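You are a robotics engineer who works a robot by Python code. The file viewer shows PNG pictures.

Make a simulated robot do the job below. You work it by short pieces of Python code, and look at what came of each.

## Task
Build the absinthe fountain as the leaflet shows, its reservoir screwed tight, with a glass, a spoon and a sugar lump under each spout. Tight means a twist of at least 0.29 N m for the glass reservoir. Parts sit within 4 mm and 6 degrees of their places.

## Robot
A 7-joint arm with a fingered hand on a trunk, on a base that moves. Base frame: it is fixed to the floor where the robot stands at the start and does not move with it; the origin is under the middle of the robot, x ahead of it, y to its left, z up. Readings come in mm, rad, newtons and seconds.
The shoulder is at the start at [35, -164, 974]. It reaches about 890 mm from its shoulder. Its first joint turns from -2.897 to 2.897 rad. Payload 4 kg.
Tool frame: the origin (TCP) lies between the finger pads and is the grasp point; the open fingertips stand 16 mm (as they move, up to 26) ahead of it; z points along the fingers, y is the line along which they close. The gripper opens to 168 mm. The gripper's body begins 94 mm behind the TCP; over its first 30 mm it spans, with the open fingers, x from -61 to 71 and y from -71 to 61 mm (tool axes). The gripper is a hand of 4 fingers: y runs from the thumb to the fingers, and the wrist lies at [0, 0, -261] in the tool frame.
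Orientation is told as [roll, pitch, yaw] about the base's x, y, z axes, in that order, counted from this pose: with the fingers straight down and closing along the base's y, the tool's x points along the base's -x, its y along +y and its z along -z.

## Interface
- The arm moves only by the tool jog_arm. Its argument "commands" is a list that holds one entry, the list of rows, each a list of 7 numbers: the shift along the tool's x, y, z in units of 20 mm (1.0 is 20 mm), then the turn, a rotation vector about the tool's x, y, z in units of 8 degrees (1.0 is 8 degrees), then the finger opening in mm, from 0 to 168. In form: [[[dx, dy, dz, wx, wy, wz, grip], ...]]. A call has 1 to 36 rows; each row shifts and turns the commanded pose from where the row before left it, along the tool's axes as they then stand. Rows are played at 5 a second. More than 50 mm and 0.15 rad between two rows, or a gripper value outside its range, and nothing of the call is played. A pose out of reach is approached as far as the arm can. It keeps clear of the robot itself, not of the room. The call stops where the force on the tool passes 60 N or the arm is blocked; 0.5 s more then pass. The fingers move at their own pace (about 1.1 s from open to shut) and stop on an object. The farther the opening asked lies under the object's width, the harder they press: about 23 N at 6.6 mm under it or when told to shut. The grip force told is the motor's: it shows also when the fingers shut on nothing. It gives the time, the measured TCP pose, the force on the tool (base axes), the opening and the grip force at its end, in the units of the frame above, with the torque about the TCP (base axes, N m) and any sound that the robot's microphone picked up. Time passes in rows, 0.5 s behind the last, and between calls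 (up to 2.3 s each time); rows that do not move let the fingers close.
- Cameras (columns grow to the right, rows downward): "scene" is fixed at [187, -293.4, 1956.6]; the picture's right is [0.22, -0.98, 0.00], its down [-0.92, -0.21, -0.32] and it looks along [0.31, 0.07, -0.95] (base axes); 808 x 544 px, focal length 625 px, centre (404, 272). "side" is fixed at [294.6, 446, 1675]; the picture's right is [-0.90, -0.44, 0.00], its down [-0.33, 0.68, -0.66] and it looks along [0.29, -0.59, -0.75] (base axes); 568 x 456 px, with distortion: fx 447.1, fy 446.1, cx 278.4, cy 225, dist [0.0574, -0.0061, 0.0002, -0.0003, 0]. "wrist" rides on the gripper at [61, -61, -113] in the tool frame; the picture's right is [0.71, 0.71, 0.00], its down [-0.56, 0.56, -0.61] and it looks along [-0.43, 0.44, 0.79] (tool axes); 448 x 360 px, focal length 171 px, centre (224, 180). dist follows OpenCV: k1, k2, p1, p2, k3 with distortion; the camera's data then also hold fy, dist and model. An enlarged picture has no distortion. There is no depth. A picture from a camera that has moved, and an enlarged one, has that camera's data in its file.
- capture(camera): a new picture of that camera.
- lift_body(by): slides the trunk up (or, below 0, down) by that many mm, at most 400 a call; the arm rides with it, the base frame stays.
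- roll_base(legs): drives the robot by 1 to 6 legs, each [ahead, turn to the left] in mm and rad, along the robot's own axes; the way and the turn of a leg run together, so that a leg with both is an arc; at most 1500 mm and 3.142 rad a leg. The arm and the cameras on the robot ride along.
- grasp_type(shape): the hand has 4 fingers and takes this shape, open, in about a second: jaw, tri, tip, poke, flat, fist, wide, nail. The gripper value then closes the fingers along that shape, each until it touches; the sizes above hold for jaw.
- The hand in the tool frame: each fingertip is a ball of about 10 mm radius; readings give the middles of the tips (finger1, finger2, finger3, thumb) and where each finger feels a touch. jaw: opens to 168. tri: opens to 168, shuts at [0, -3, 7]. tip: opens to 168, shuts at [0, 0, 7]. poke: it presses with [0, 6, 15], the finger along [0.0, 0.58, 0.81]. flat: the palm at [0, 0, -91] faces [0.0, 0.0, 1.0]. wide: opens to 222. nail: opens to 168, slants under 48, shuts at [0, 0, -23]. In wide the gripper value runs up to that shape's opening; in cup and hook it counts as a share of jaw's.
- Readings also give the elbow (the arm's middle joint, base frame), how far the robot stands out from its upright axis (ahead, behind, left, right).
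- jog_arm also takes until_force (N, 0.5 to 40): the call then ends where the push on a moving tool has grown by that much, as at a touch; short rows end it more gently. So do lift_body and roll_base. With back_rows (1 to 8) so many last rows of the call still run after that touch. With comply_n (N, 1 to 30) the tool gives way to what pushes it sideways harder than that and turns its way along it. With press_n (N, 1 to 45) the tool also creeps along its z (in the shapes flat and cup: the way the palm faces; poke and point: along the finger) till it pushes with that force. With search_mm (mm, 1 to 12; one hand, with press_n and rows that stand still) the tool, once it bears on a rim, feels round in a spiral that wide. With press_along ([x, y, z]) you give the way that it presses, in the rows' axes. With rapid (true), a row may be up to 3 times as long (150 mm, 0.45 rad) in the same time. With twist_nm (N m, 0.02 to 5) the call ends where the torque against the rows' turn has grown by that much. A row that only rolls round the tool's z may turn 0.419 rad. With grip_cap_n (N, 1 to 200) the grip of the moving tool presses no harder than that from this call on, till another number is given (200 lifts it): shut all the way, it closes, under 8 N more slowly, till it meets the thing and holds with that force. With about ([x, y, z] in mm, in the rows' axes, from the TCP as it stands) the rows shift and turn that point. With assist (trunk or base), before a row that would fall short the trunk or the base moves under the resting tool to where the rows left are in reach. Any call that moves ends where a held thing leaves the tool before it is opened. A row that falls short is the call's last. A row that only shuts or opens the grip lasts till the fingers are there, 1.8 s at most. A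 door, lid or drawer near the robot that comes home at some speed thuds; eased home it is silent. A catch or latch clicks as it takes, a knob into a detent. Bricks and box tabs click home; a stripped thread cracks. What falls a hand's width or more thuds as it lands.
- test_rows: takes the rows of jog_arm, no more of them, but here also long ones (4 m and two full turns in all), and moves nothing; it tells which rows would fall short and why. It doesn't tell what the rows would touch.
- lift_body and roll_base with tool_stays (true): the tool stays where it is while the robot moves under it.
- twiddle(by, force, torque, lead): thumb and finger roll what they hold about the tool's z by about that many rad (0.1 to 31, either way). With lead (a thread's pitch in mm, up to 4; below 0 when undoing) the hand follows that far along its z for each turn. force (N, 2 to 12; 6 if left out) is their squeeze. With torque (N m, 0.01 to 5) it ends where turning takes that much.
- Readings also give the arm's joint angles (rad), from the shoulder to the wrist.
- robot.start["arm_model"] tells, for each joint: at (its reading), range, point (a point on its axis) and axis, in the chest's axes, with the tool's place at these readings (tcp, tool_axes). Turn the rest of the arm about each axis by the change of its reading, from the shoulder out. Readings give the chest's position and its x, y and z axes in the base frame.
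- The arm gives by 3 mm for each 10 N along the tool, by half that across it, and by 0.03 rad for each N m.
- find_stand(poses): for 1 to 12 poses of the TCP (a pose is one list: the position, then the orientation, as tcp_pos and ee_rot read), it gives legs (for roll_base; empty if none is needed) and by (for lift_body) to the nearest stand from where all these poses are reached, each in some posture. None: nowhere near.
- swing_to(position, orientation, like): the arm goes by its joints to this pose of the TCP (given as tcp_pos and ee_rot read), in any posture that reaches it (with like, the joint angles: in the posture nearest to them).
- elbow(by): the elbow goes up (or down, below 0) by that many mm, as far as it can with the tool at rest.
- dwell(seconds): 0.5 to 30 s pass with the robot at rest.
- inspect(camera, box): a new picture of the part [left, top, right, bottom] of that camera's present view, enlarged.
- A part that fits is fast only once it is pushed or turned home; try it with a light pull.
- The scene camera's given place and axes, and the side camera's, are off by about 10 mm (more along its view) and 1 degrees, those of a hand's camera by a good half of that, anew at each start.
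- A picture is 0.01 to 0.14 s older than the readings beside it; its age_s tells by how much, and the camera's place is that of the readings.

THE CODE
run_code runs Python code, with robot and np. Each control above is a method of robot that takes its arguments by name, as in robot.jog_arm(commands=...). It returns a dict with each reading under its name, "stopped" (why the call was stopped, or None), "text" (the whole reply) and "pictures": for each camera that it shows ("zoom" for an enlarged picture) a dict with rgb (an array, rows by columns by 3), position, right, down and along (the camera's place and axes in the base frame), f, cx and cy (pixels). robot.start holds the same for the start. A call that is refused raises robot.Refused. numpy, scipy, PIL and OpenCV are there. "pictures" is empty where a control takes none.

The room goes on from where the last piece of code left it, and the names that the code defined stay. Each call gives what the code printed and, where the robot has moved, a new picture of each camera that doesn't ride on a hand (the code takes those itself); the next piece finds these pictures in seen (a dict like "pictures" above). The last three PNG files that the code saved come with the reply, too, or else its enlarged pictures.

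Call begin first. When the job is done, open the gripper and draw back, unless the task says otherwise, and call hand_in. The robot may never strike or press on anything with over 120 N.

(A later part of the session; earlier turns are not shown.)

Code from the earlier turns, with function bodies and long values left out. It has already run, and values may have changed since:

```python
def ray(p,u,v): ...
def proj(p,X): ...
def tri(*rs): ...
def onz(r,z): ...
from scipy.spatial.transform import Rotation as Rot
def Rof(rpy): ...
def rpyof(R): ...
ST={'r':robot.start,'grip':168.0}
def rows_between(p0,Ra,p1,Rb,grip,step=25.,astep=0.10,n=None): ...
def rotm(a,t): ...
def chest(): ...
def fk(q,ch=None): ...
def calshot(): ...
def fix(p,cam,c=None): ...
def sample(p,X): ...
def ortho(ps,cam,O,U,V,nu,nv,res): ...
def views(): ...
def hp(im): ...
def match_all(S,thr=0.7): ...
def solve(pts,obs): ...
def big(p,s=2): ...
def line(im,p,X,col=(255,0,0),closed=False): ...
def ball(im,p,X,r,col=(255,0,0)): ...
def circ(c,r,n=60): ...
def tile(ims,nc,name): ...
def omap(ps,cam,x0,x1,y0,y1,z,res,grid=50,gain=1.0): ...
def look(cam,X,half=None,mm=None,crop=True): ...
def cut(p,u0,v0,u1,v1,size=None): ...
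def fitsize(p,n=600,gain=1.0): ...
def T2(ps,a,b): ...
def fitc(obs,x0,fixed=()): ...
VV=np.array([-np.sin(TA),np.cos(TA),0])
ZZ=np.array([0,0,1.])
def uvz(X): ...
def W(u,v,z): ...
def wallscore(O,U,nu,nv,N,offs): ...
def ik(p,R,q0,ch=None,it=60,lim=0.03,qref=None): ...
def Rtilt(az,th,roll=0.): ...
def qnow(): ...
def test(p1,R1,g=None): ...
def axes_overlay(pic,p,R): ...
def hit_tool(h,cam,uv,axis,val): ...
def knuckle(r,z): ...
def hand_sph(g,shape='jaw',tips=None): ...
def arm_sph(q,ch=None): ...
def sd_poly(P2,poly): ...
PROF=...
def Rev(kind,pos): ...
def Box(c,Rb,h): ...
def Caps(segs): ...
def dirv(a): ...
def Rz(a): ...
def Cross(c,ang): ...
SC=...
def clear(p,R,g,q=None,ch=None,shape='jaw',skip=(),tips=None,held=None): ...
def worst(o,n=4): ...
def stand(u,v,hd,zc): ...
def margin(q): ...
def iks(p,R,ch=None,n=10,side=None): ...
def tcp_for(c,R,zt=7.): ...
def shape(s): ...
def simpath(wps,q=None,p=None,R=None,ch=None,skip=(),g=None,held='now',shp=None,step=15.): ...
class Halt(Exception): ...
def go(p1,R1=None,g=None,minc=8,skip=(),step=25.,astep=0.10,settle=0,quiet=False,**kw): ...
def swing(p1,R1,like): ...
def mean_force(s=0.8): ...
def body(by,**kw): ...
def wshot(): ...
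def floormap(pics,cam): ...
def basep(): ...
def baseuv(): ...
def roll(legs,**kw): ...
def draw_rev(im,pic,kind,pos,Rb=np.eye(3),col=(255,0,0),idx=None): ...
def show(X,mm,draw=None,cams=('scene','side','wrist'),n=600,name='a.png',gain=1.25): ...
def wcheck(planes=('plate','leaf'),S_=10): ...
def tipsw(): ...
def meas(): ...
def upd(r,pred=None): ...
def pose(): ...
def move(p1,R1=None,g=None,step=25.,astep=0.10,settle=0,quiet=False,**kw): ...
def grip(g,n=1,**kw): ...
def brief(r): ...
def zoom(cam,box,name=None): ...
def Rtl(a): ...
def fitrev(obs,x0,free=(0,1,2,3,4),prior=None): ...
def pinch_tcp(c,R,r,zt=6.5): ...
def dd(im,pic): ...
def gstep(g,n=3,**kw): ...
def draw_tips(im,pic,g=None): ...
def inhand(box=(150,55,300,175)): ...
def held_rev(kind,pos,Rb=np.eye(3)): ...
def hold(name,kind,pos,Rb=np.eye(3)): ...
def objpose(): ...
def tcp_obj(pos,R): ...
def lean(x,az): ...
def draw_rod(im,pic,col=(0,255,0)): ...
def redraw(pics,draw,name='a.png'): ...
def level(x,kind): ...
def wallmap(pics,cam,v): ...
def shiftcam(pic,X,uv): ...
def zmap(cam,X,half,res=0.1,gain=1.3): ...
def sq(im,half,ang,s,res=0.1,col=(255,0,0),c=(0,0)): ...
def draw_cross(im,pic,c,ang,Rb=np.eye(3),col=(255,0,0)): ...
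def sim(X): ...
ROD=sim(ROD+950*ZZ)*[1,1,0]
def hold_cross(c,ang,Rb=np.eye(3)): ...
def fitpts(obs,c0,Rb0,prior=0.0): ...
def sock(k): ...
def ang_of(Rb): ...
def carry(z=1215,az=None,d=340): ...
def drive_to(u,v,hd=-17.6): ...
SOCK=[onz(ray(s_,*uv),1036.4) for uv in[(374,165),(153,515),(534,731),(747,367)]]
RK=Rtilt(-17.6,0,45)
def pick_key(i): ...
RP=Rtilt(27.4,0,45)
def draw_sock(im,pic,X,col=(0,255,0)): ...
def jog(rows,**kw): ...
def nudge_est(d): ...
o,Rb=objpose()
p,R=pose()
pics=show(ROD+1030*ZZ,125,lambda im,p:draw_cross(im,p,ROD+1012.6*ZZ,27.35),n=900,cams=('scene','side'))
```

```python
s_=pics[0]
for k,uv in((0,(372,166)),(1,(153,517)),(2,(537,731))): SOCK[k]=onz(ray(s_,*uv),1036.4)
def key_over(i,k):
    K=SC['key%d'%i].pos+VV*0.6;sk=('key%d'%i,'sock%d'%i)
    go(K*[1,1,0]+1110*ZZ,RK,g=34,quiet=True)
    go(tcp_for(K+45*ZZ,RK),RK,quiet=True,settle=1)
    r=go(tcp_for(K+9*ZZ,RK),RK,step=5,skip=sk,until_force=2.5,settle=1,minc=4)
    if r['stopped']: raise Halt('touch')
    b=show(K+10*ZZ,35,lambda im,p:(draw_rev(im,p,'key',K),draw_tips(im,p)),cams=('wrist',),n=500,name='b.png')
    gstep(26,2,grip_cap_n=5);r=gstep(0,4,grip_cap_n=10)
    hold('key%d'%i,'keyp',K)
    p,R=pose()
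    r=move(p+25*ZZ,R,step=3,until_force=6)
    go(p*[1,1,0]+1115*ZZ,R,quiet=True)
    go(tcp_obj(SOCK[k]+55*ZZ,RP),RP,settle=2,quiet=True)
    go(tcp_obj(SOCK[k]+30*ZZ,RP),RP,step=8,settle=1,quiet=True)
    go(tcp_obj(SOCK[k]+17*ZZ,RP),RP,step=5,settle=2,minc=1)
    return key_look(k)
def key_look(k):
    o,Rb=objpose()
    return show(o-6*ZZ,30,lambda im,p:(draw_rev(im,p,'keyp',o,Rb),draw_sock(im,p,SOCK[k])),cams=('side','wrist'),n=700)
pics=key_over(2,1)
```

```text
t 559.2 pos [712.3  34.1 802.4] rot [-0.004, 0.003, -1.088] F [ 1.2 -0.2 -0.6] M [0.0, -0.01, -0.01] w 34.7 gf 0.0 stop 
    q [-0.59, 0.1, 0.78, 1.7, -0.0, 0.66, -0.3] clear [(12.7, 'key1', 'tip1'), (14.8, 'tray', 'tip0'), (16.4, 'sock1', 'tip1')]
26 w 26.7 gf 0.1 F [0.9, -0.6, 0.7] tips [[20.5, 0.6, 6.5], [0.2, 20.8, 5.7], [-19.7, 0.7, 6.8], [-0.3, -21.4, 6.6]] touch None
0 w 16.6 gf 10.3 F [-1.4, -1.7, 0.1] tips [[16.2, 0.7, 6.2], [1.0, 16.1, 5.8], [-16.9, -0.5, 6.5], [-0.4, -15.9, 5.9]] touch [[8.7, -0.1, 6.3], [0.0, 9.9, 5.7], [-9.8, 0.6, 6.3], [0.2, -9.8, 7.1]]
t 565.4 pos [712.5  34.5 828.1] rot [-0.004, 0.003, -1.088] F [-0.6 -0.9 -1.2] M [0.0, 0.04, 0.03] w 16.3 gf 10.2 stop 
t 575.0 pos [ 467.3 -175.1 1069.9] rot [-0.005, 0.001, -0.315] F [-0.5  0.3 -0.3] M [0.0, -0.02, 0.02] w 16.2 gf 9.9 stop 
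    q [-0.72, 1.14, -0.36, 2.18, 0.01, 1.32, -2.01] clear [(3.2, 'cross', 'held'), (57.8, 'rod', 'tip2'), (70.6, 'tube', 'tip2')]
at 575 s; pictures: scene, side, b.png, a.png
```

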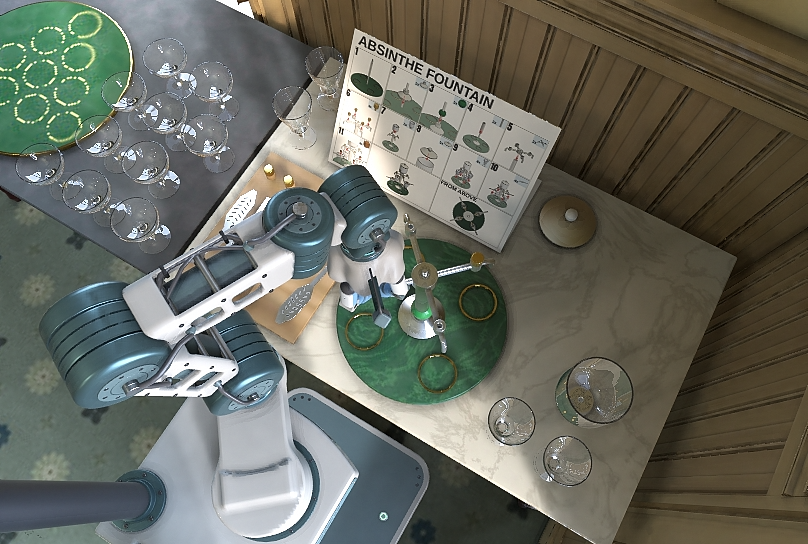

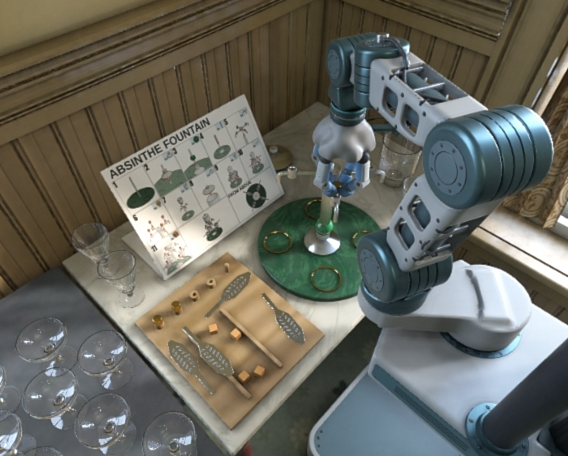

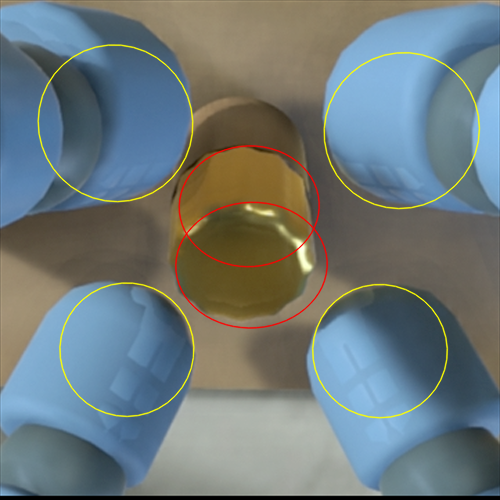

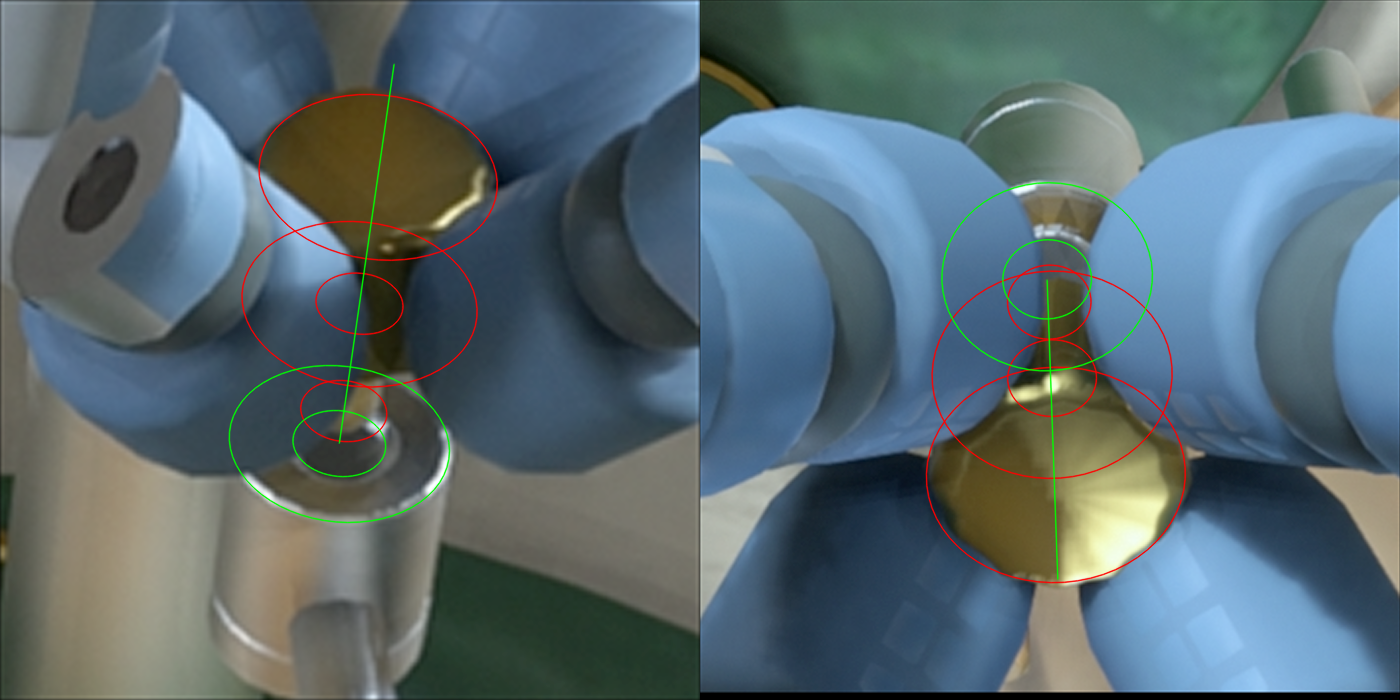

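```python
def key_in(i,k,d=(0,0,0)):
    r=go(tcp_obj(SOCK[k]+np.array(d)+14*ZZ,RP),RP,step=1,skip=('cross',),quiet=True)
    r=go(tcp_obj(SOCK[k]+np.array(d)-0.7*ZZ,RP),RP,step=0.8,skip=('cross',),until_force=2.2,settle=1)
    if r['stopped']: raise Halt('force')
    r=grip(36,2);ST['held']=None;SC['key%d'%i]=Rev('key',SOCK[k])
    p,R=pose()
    go(p+65*ZZ,R,skip=('cross','key%d'%i),step=10,quiet=True)
    return show(SOCK[k]+5*ZZ,30,lambda im,p:draw_rev(im,p,'key',SOCK[k]),cams=('side','wrist'),n=500,name='c.png')
key_in(2,1)
pics=key_over(1,0)
```

```text
t 580.9 pos [ 467.3 -175.1 1052. ] rot [-0.005, 0.001, -0.315] F [0.3 0.8 0.2] M [-0.04, -0.01, -0.02] w 16.1 gf 9.4 stop 
    q [-0.72, 1.14, -0.34, 2.23, 0.01, 1.26, -2.0] clear [(53.5, 'rod', 'dist2'), (60.0, 'tube', 'tip2'), (120.5, 'key3', 'knuckle2')]
t 592.6 pos [727.6  80.9 802.5] rot [0.002, 0.002, -1.095] F [-0.1  0.5  0. ] M [0.05, -0.02, 0.02] w 33.4 gf 0.1 stop 
    q [-0.78, 0.26, 0.86, 1.54, -0.0, 0.74, -0.27] clear [(12.3, 'key0', 'tip1'), (14.8, 'tray', 'tip0'), (16.1, 'sock0', 'tip1')]
26 w 24.1 gf 0.0 F [1.1, 0.4, -0.2] tips [[21.0, 0.0, 6.9], [-0.3, 22.0, 6.2], [-22.2, 0.4, 7.6], [1.2, -22.3, 7.5]] touch None
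0 w 16.8 gf 10.2 F [0.1, 0.5, 0.4] tips [[15.1, 0.1, 5.6], [0.5, 17.4, 6.0], [-17.4, -0.5, 6.6], [0.1, -15.8, 5.8]] touch [[10.0, -0.4, 5.6], [-0.3, 10.0, 5.5], [-10.2, -0.5, 7.2], [-0.7, -9.2, 5.3]]
t 598.0 pos [727.6  80.8 827.7] rot [0.004, 0.002, -1.094] F [-0.2  1.1  0. ] M [-0.01, 0.02, 0.01] w 16.9 gf 10.1 stop 
t 608.0 pos [ 582.8 -211.8 1069.6] rot [-0.001, -0.004, -0.307] F [-0.3  0.8  0. ] M [0.0, -0.01, 0.03] w 17.0 gf 9.7 stop 
    q [-0.15, 0.19, -0.12, 1.96, -0.0, 1.3, -1.62] clear [(3.2, 'cross', 'held'), (57.4, 'rod', 'tip0'), (68.0, 'key3', 'knuckle3')]
at 608 s; pictures: scene, side, c.png, b.png, a.png
```

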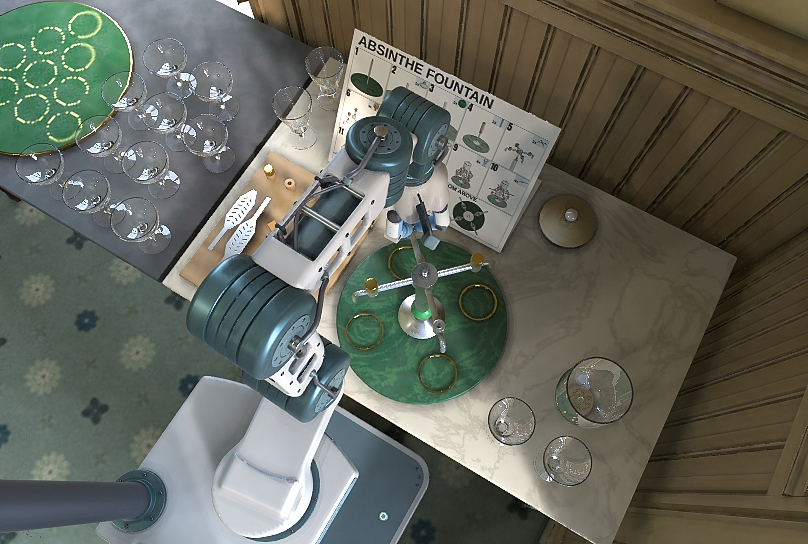

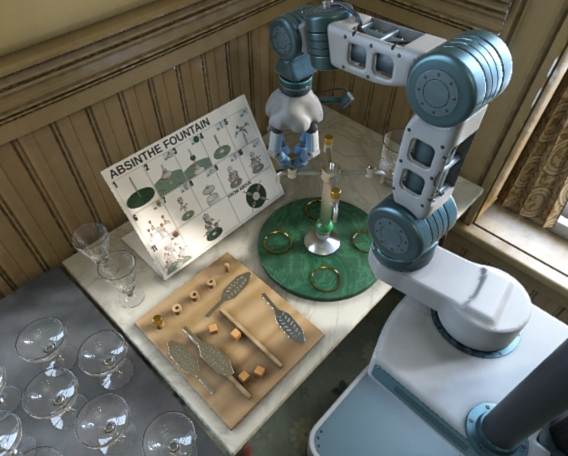

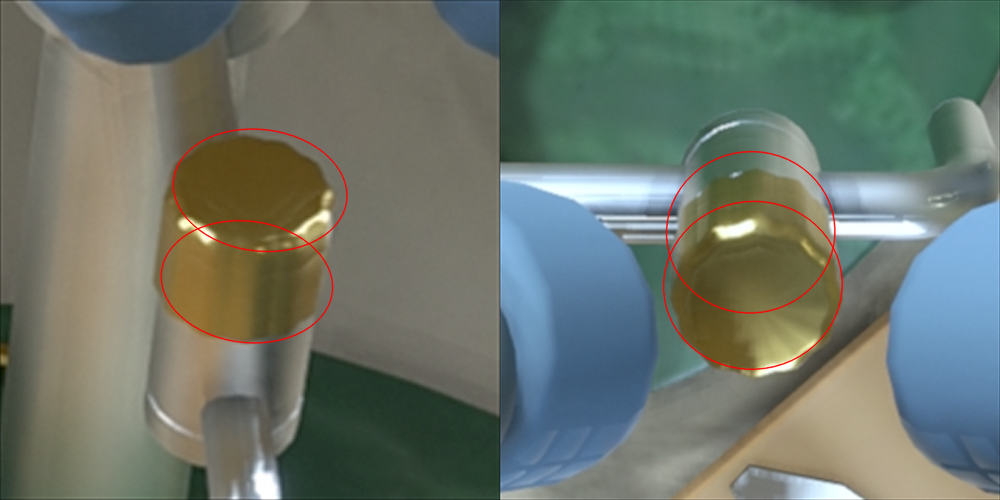

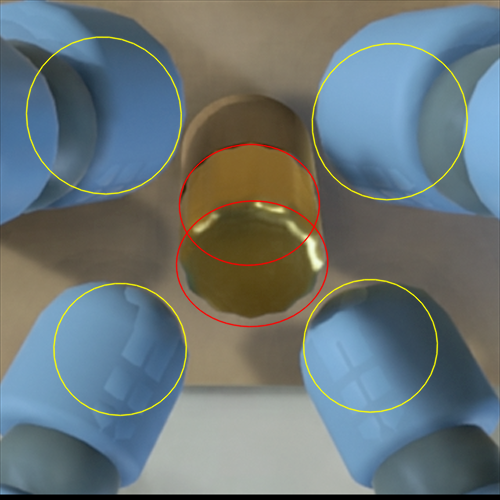

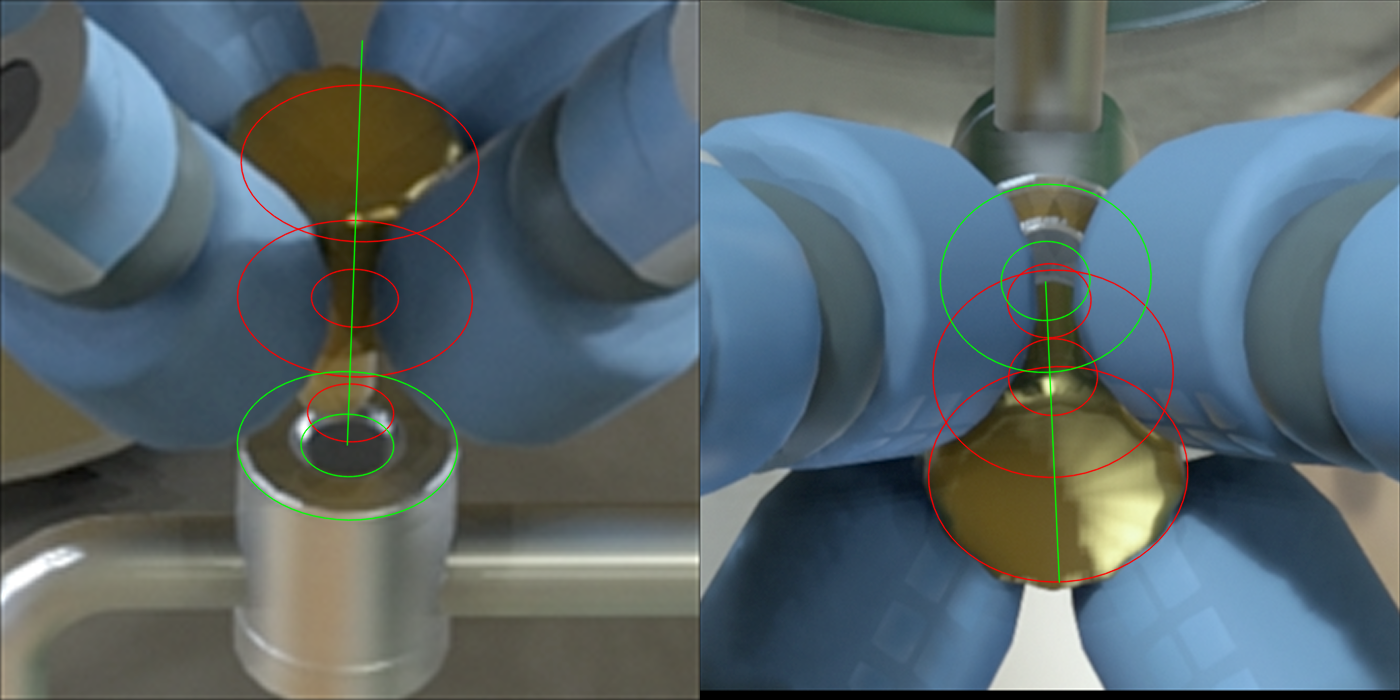

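```python
key_in(1,0,-dirv(27.4)*1.0-ZZ*0.8)
s2=show(SOCK[2],30,lambda im,p:draw_sock(im,p,SOCK[2]),cams=('scene',),n=500,name=None)
pics=key_over(0,2)
```

```text
t 613.9 pos [ 582.1 -212.5 1051.3] rot [-0.001, -0.004, -0.307] F [ 0.6  0.2 -0.5] M [-0.01, 0.0, 0.01] w 17.6 gf 10.1 stop 
    q [-0.15, 0.19, -0.11, 2.02, -0.0, 1.23, -1.62] clear [(52.1, 'rod', 'dist0'), (54.9, 'key3', 'knuckle3'), (55.5, 'key2', 'knuckle0')]
t 625.5 pos [742.8 128.7 802.2] rot [0.0, -0.001, -1.088] F [ 0.6  0.5 -0.9] M [0.0, 0.03, 0.01] w 33.4 gf 0.2 stop 
    q [-0.79, 0.18, 0.95, 1.36, 0.0, 0.83, -0.19] clear [(14.8, 'tray', 'tip0'), (17.1, 'sock1', 'tip3'), (24.8, 'table', 'tip0')]
26 w 27.8 gf 4.5 F [0.1, -0.3, 0.2] tips [[17.1, 0.5, 4.1], [-0.3, 18.5, 3.8], [-18.4, 0.2, 3.6], [0.2, -18.8, 4.4]] touch [[9.0, -0.1, 3.2], [0.2, 8.7, 3.9], [-10.5, -0.6, 4.0], [-0.4, -10.0, 5.3]]
0 w 26.4 gf 9.5 F [0.3, 0.2, -0.7] tips [[15.1, 0.1, 3.9], [-0.3, 16.4, 4.4], [-16.9, -0.2, 3.7], [-0.4, -18.0, 4.0]] touch [[9.3, 0.0, 4.3], [0.2, 8.4, 4.3], [-9.3, 0.0, 4.0], [-0.4, -9.8, 3.6]]
t 630.8 pos [743.  129.  827.2] rot [0.0, -0.001, -1.088] F [ 0.1  0.  -0.3] M [0.01, -0.01, -0.01] w 26.4 gf 10.1 stop 
t 642.6 pos [ 431.6 -290.4 1069.2] rot [0.003, 0.0, -0.307] F [-0.6  0.4 -0.9] M [-0.01, -0.01, 0.03] w 26.3 gf 9.9 stop 
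    q [-0.19, 0.88, -0.39, 2.2, -0.02, 1.33, -2.26] clear [(3.1, 'cross', 'held'), (55.3, 'rod', 'tip2'), (65.8, 'key2', 'knuckle1')]
at 643 s; pictures: scene, side, c.png, b.png, a.png
```

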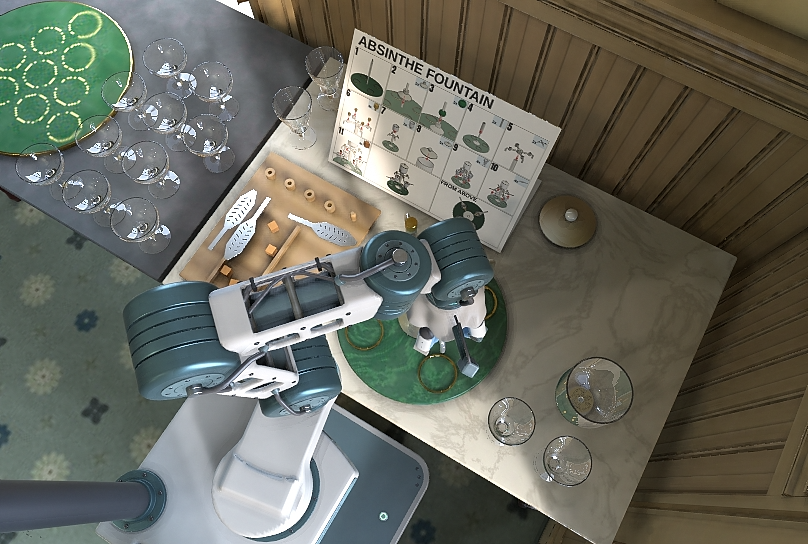

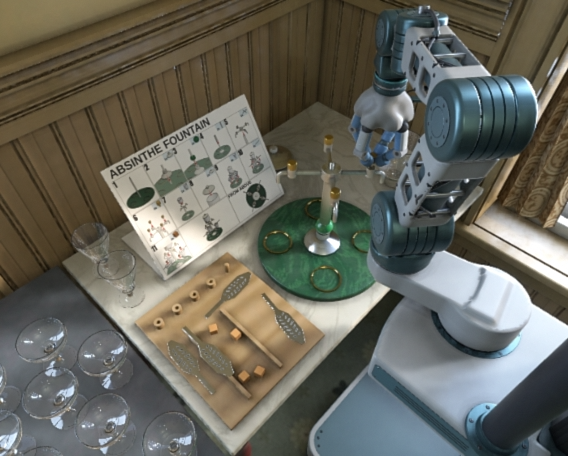

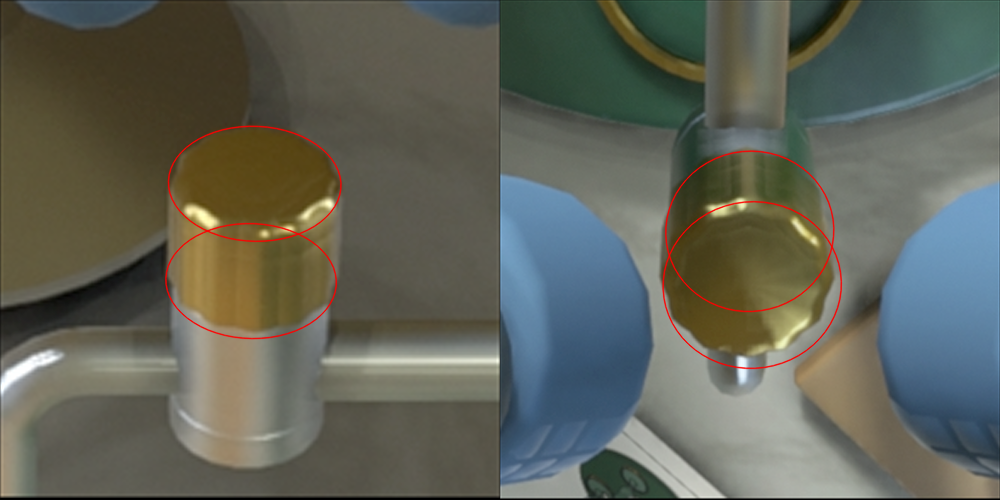

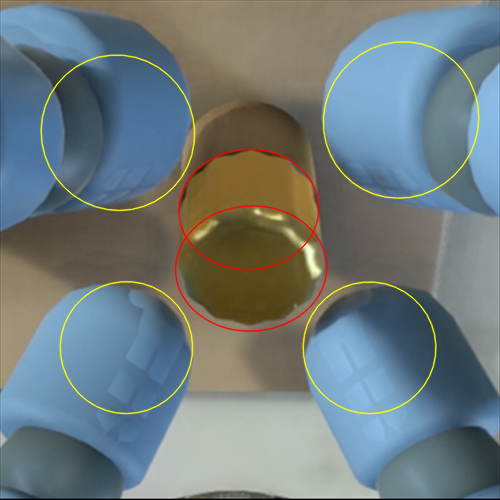

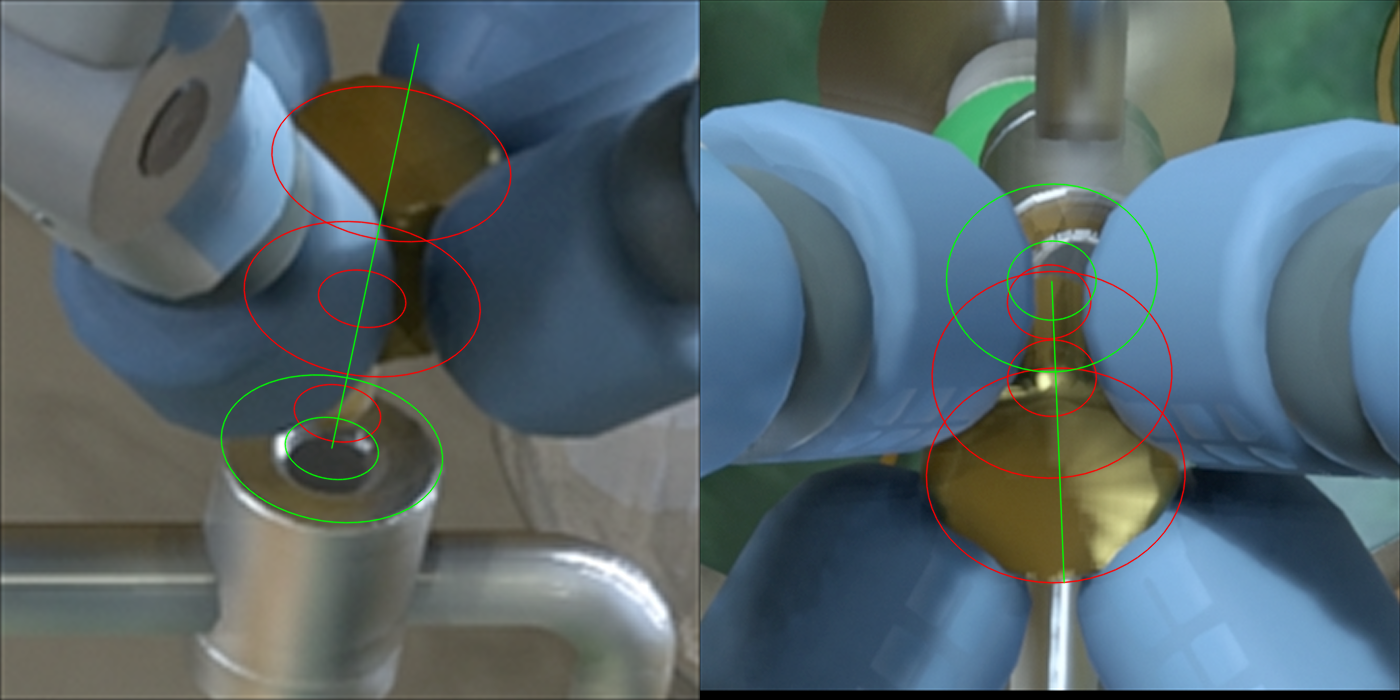

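```python
SOCK[2]=SOCK[2]+dirv(117.4)*1.5+dirv(27.4)*0.4
go(tcp_obj(SOCK[2]+dirv(117.4)*0.3+15*ZZ,RP),RP,step=1,skip=('cross',),settle=1)
pics=key_look(2)
```

```text
t 643.9 pos [ 431.  -288.3 1067.5] rot [0.003, 0.0, -0.307] F [-1.2  0.2 -0.1] M [0.02, -0.01, -0.01] w 26.3 gf 9.6 stop 
    q [-0.19, 0.88, -0.39, 2.21, -0.02, 1.32, -2.26] clear [(53.8, 'rod', 'tip2'), (63.2, 'key2', 'knuckle1'), (65.2, 'key3', 'knuckle2')]
at 644 s; pictures: scene, side, a.png
```

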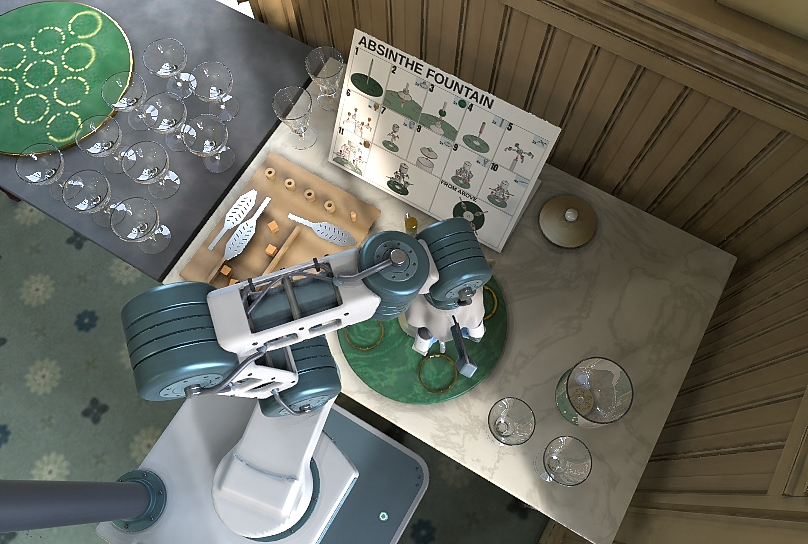

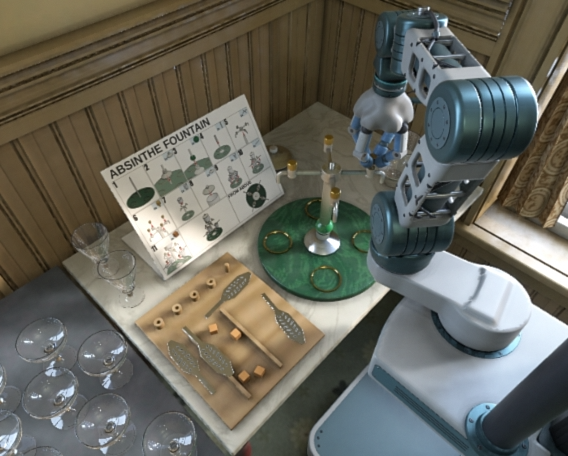

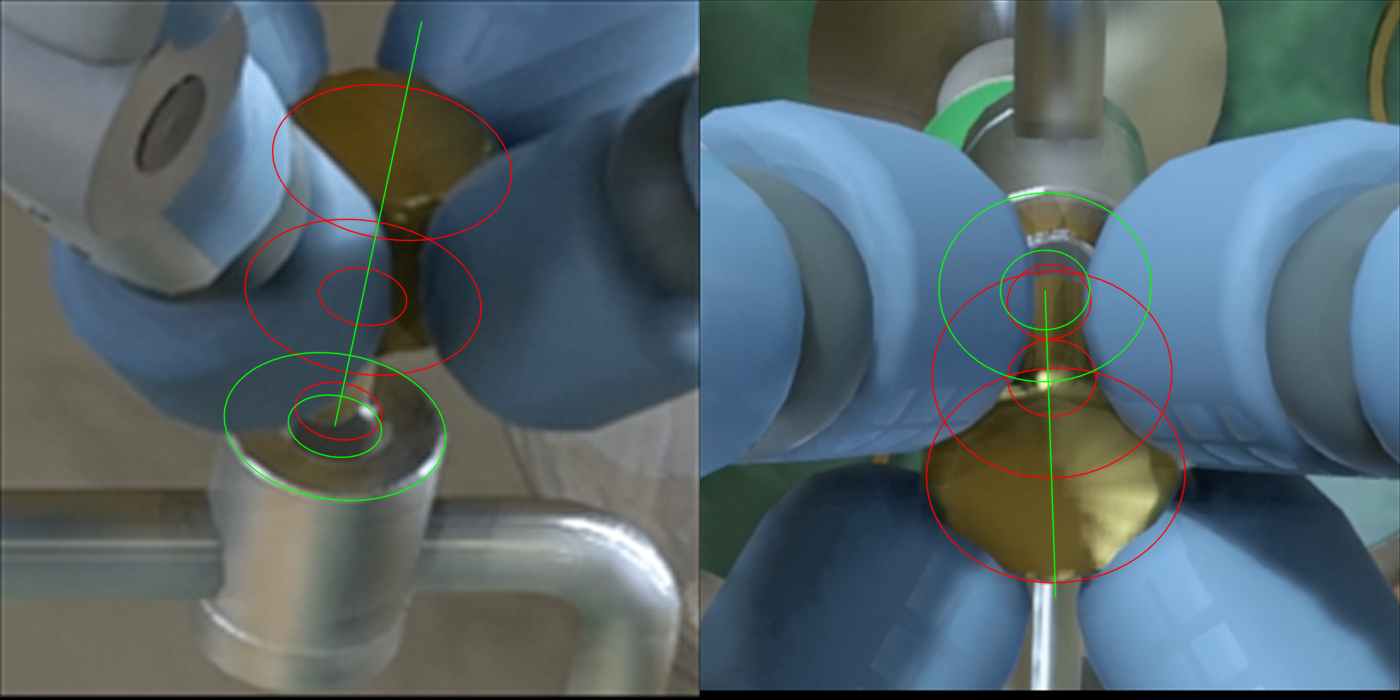

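```python
key_in(0,2,dirv(117.4)*0.4-ZZ*0.8)
go(W(-60,-300,1150),Rtilt(-40,0,45),g=100)
def draw_all_keys(im,p):
    for X in SOCK: draw_rev(im,p,'key',X)
pics=show(ROD+1030*ZZ,125,draw_all_keys,n=900,cams=('scene','side'))
```

```text
t 649.4 pos [ 430.9 -288.3 1051.1] rot [0.003, 0.0, -0.307] F [-0.3  0.2  1.6] M [0.03, 0.03, 0.0] w 26.1 gf 9.9 stop 
    q [-0.19, 0.88, -0.38, 2.26, -0.01, 1.26, -2.26] clear [(50.7, 'rod', 'dist2'), (51.5, 'key2', 'knuckle1'), (53.9, 'key3', 'knuckle2')]
t 655.7 pos [ 359.5 -518.8 1149.8] rot [0.004, 0.008, -1.484] F [-0.1  0.3  0.6] M [0.0, 0.01, -0.01] w 100.3 gf 0.1 stop 
    q [0.23, 0.8, 0.14, 1.39, 0.09, 1.62, -1.53] clear [(53.4, 'key0', 'tip1'), (69.2, 'cross', 'tip1'), (69.5, 'key3', 'tip2')]
at 656 s; pictures: scene, side, c.png, a.png
```

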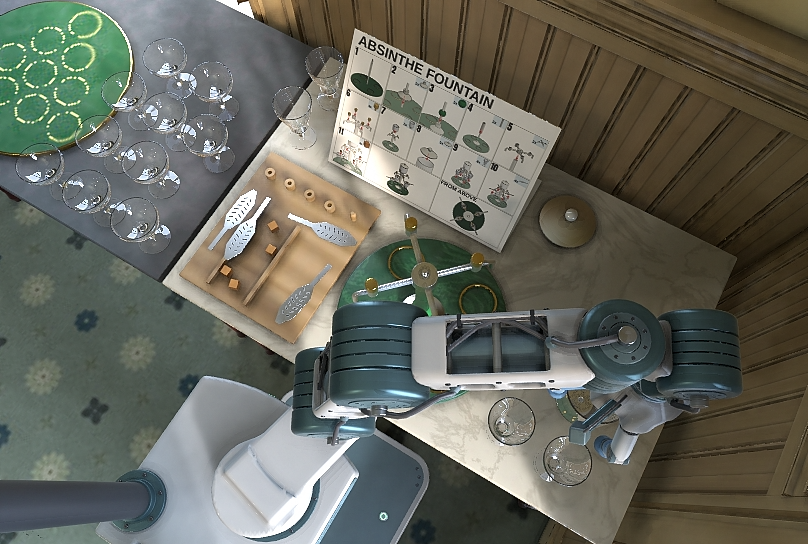

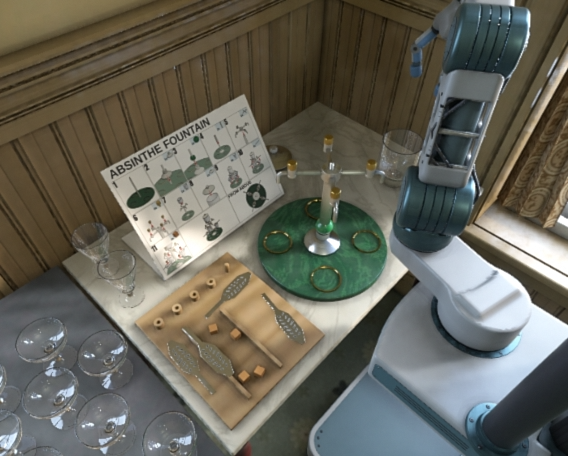

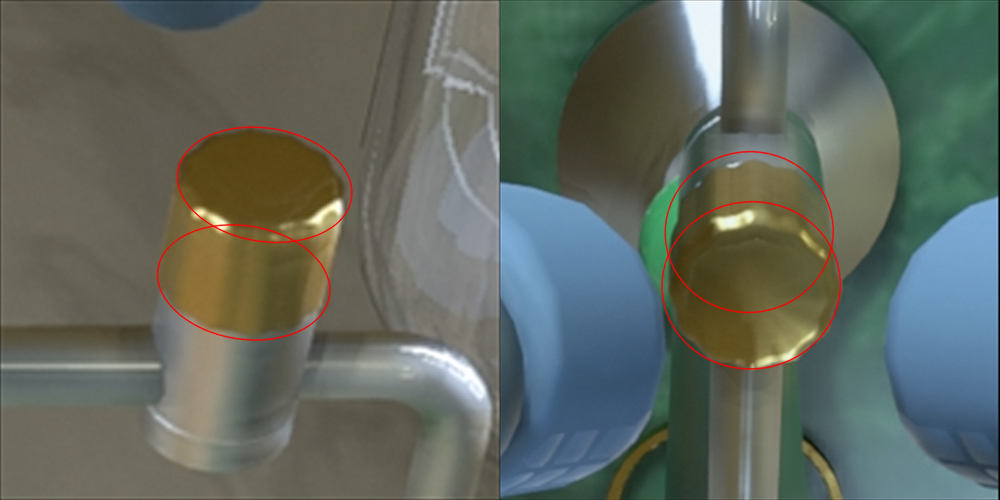

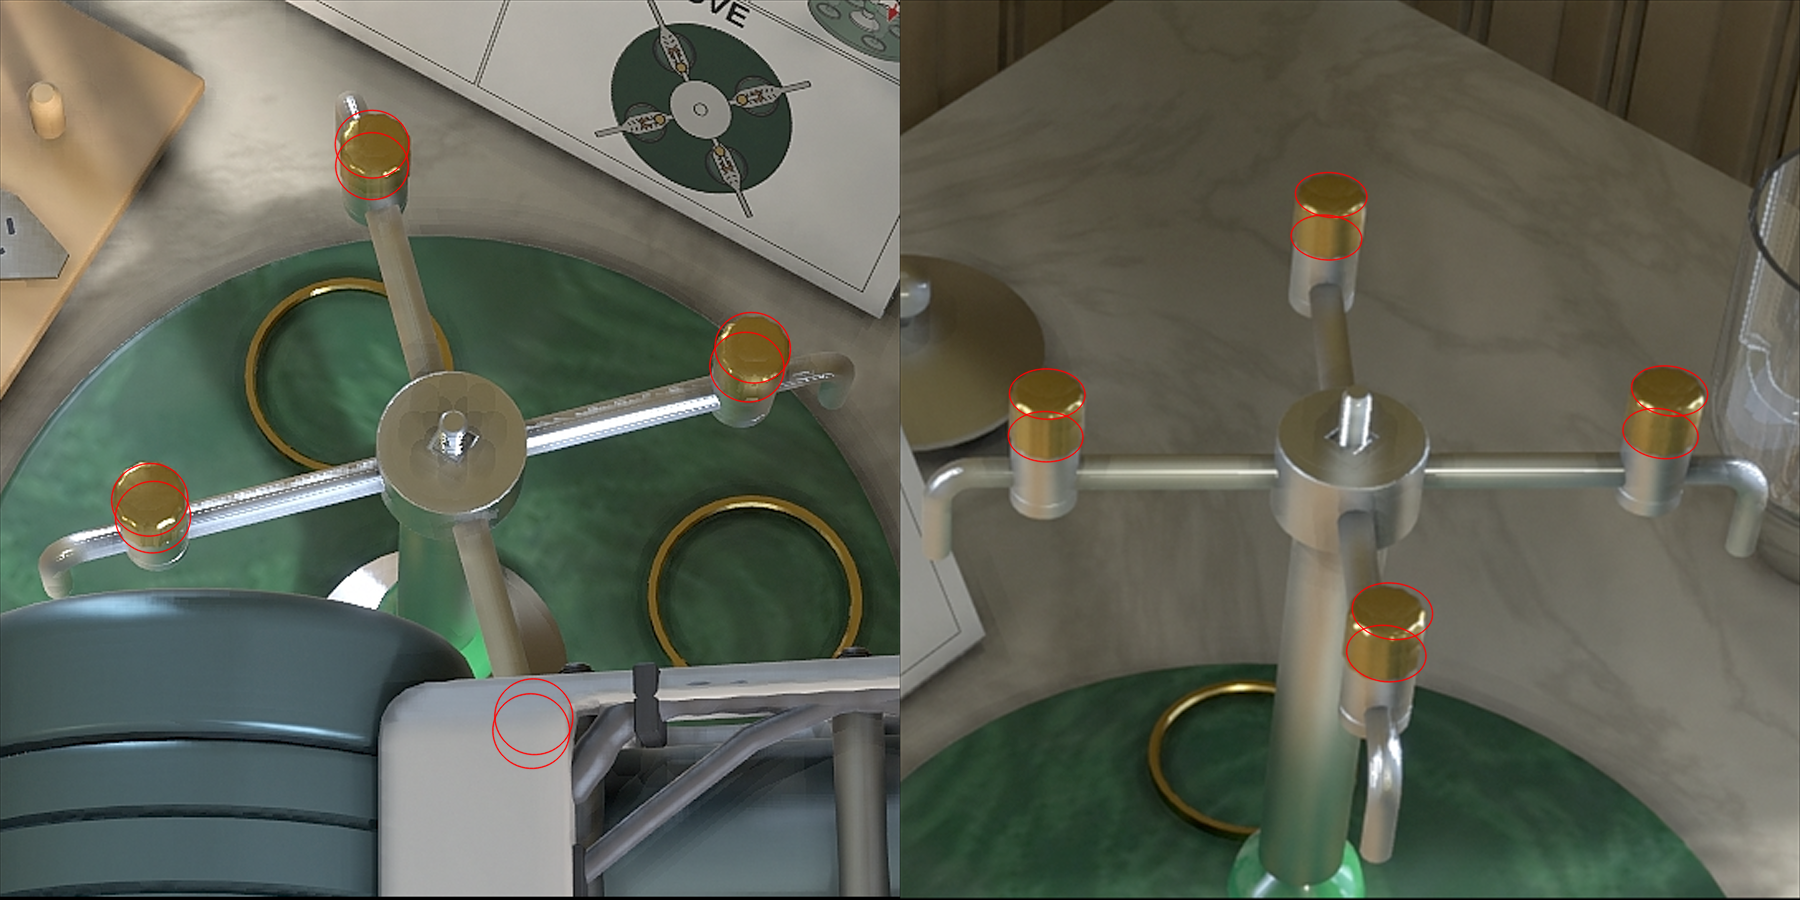

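```python
PROF['res']=[(0,0),(27,0),(29,26),(46,38),(55.7,62),(55.7,150),(0,150)]
RES=SC['res'].pos.copy();SC['res']=Rev('res',RES)
R=Rtilt(-15,0,45)
go(tcp_for(RES+260*ZZ,R),R,g=128,quiet=True)
go(tcp_for(RES+175*ZZ,R),R,settle=1)
def dres(im,p,pos=RES,Rb=np.eye(3)):
    draw_rev(im,p,'res',pos,Rb,idx=(1,5));line(im,p,pos+circ([0,0,28],4.5)@Rb.T)
pics=show(RES+110*ZZ,85,lambda im,p:(dres(im,p),draw_tips(im,p)),cams=('side','wrist'),n=800)
```

```text
t 658.8 pos [ 414.8 -572.8  941.7] rot [-0.005, 0.0, -1.046] F [ 0.1  0.3 -0.3] M [-0.01, 0.0, 0.0] w 128.7 gf 0.0 stop 
    q [0.18, 0.78, 0.52, 1.58, 0.01, 1.03, -1.81] clear [(20.4, 'res', 'tip0'), (50.4, 'g1', 'tip0'), (57.4, 'g2', 'tip3')]
at 659 s; pictures: scene, side, a.png
```

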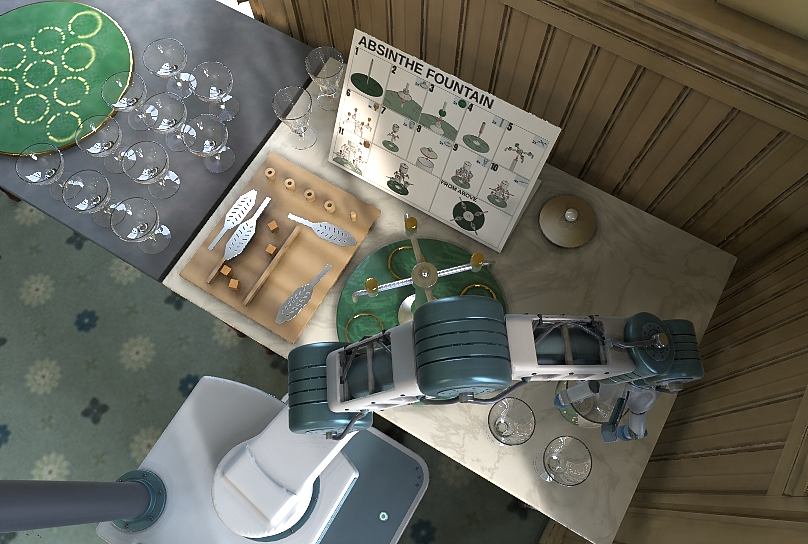

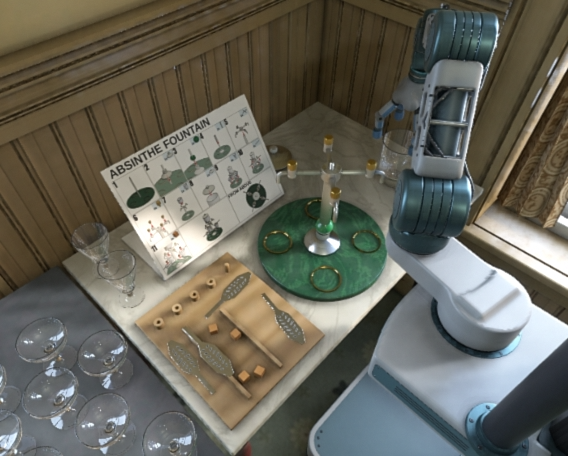

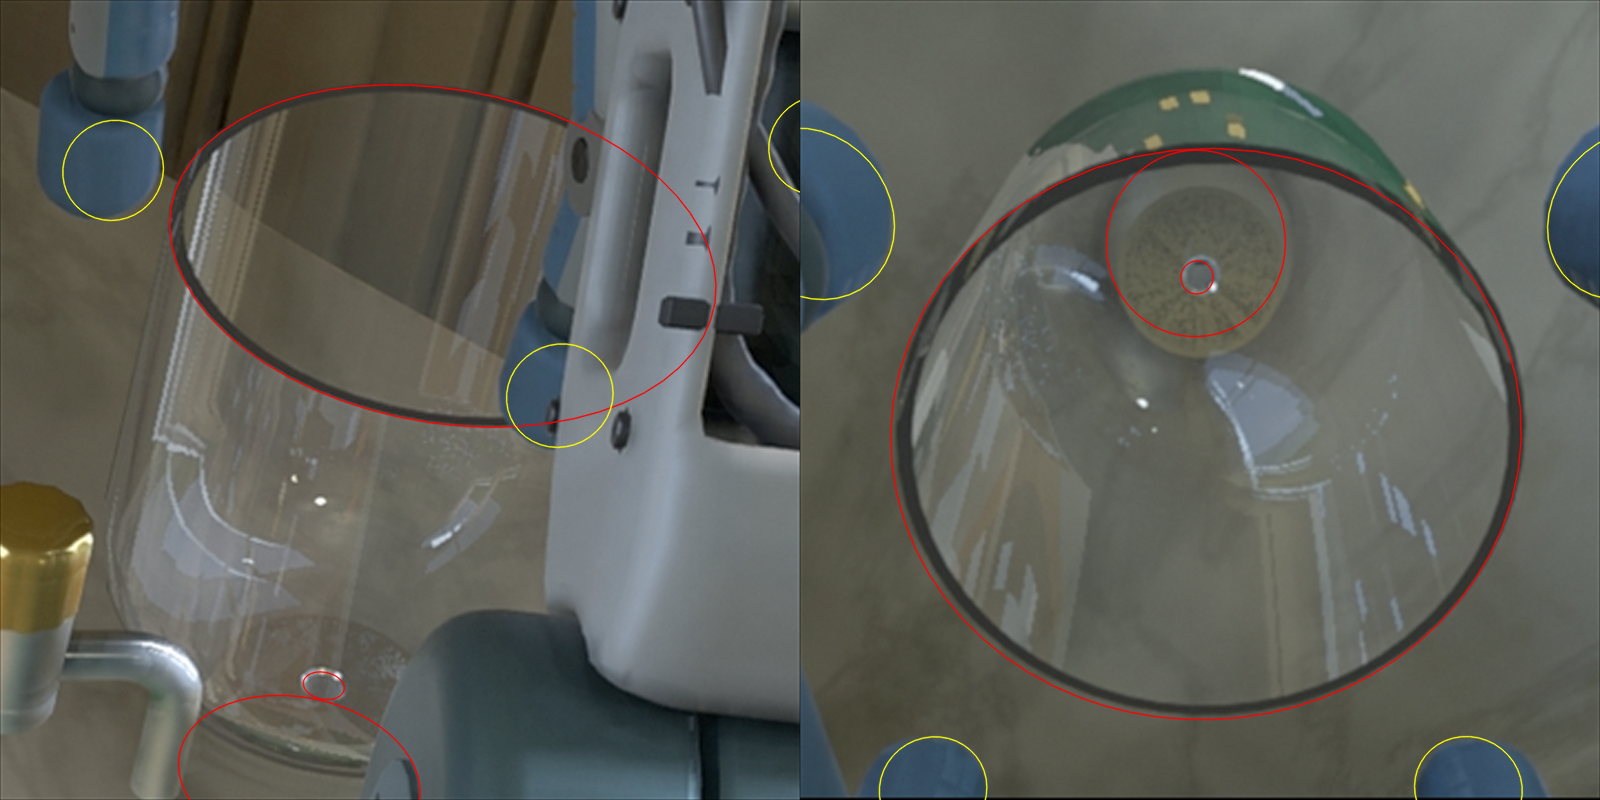

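```python
RES=RES+dirv(75)*0.6-dirv(-15)*0.6
r=go(tcp_for(RES+125*ZZ,R),R,step=5,skip=('res',),until_force=2.5,settle=1)
gstep(116,2,grip_cap_n=5);gstep(0,4,grip_cap_n=12)
hold('res','res',RES)
p,R=pose()
r=move(p+20*ZZ,R,step=3,until_force=12,settle=1);print(r['fingertips'],mean_force())
go(p+170*ZZ,R,step=15,minc=5)
```

```text
t 661.7 pos [ 414.7 -572.8  892.1] rot [0.001, -0.005, -1.047] F [0.7 0.4 0.2] M [0.02, 0.01, 0.0] w 128.7 gf 0.1 stop 
    q [0.18, 0.79, 0.61, 1.62, -0.0, 0.9, -1.81] clear [(27.5, 'g1', 'tip0'), (38.2, 'g2', 'tip3'), (88.8, 'key2', 'shoulder')]
116 w 116.4 gf 0.0 F [1.1, -0.4, 0.2] tips [[67.0, 0.5, 6.9], [0.3, 67.6, 7.1], [-66.9, -0.9, 6.8], [0.6, -67.5, 7.7]] touch None
0 w 102.5 gf 12.2 F [-0.1, 0.3, 0.6] tips [[61.5, 0.0, 7.0], [0.5, 61.0, 7.4], [-60.4, -0.4, 6.8], [0.3, -60.7, 7.2]] touch [[54.8, 0.0, 6.9], [-0.2, 53.6, 6.3], [-53.1, 0.4, 7.2], [-0.8, -53.1, 7.1]]
t 666.1 pos [ 414.5 -573.5  912. ] rot [0.002, -0.001, -1.046] F [-0.5 -1.1 -4.2] M [0.01, -0.01, 0.01] w 102.5 gf 12.0 stop 
[[61.5, 0.0, 7.0], [0.5, 61.0, 7.4], [-60.4, -0.4, 6.8], [0.3, -60.7, 7.2]] (array([-0.4,  0.9, -3.9]), array([-0.,  0.,  0.]))
t 669.4 pos [ 414.5 -573.9 1062. ] rot [0.002, -0.001, -1.046] F [ 0.3 -0.6 -3.6] M [0.01, 0.0, -0.01] w 102.5 gf 12.3 stop 
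    q [0.22, 0.74, 0.4, 1.35, -0.02, 1.4, -1.78] clear [(30.9, 'g2', 'held'), (35.7, 'table', 'held'), (51.6, 'g1', 'tip0')]
at 669 s; pictures: scene, side
```

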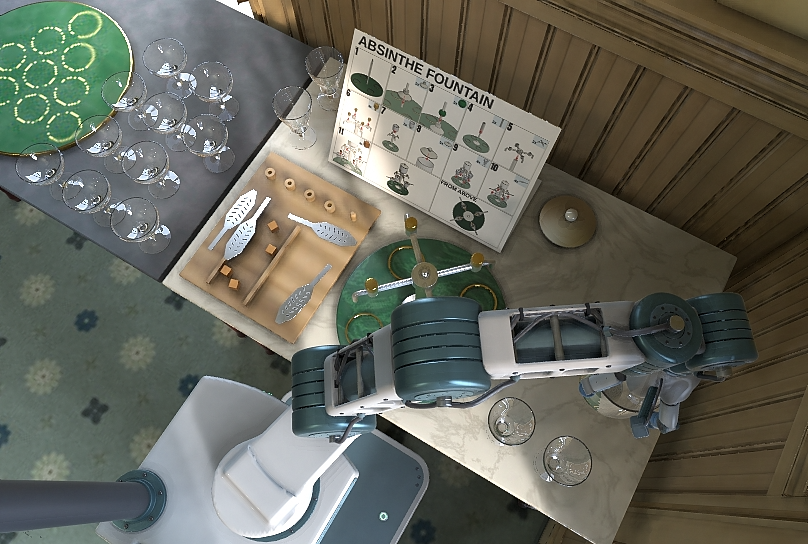

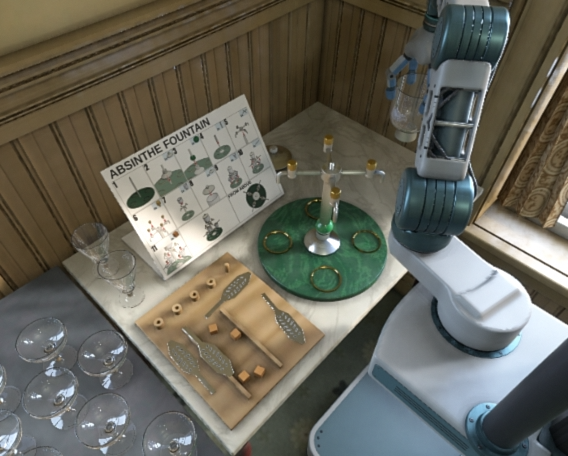

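```python
go(tcp_obj(W(-40,-235,1075),R),R,step=15)
R=Rtilt(27.4,0,45)
go(tcp_obj(ROD+1075*ZZ,R),R,step=15,astep=0.08)
go(tcp_obj(ROD+1060*ZZ,R),R,step=5,settle=2,minc=3)
o,Rb=objpose()
pics=show(o+75*ZZ,105,lambda im,p:(dres(im,p,o,Rb),draw_rod(im,p)),cams=('side','wrist'),n=900,name='b.png')
pics2=show(o+5*ZZ,40,lambda im,p:(dres(im,p,o,Rb),draw_rod(im,p)),cams=('side','wrist'),n=800)
```

```text
t 672.6 pos [ 398.2 -463.6 1206. ] rot [0.002, -0.003, -1.046] F [-0.8  0.5 -4.1] M [0.0, -0.02, 0.01] w 102.5 gf 12.1 stop 
    q [0.2, 0.71, 0.03, 1.33, 0.01, 1.78, -1.76] clear [(76.2, 'g2', 'held'), (89.0, 'key2', 'shoulder'), (89.4, 'cross', 'link1')]
t 676.5 pos [ 508.7 -251.9 1205.8] rot [0.001, -0.001, -0.307] F [-0.2  0.2 -3.8] M [0.03, -0.03, 0.01] w 102.5 gf 12.2 stop 
    q [-0.21, 0.55, -0.23, 1.59, 0.01, 1.78, -1.92] clear [(24.6, 'rod', 'held'), (26.7, 'key0', 'held'), (39.5, 'key3', 'held')]
t 678.0 pos [ 508.6 -252.1 1191.5] rot [0.001, -0.001, -0.308] F [ 0.6 -0.7 -3.7] M [0.0, 0.01, -0.01] w 102.5 gf 11.8 stop 
    q [-0.21, 0.55, -0.25, 1.66, 0.01, 1.73, -1.93] clear [(25.0, 'rod', 'held'), (26.6, 'cross', 'held'), (48.4, 'key3', 'held')]
at 678 s; pictures: scene, side, b.png, a.png
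```

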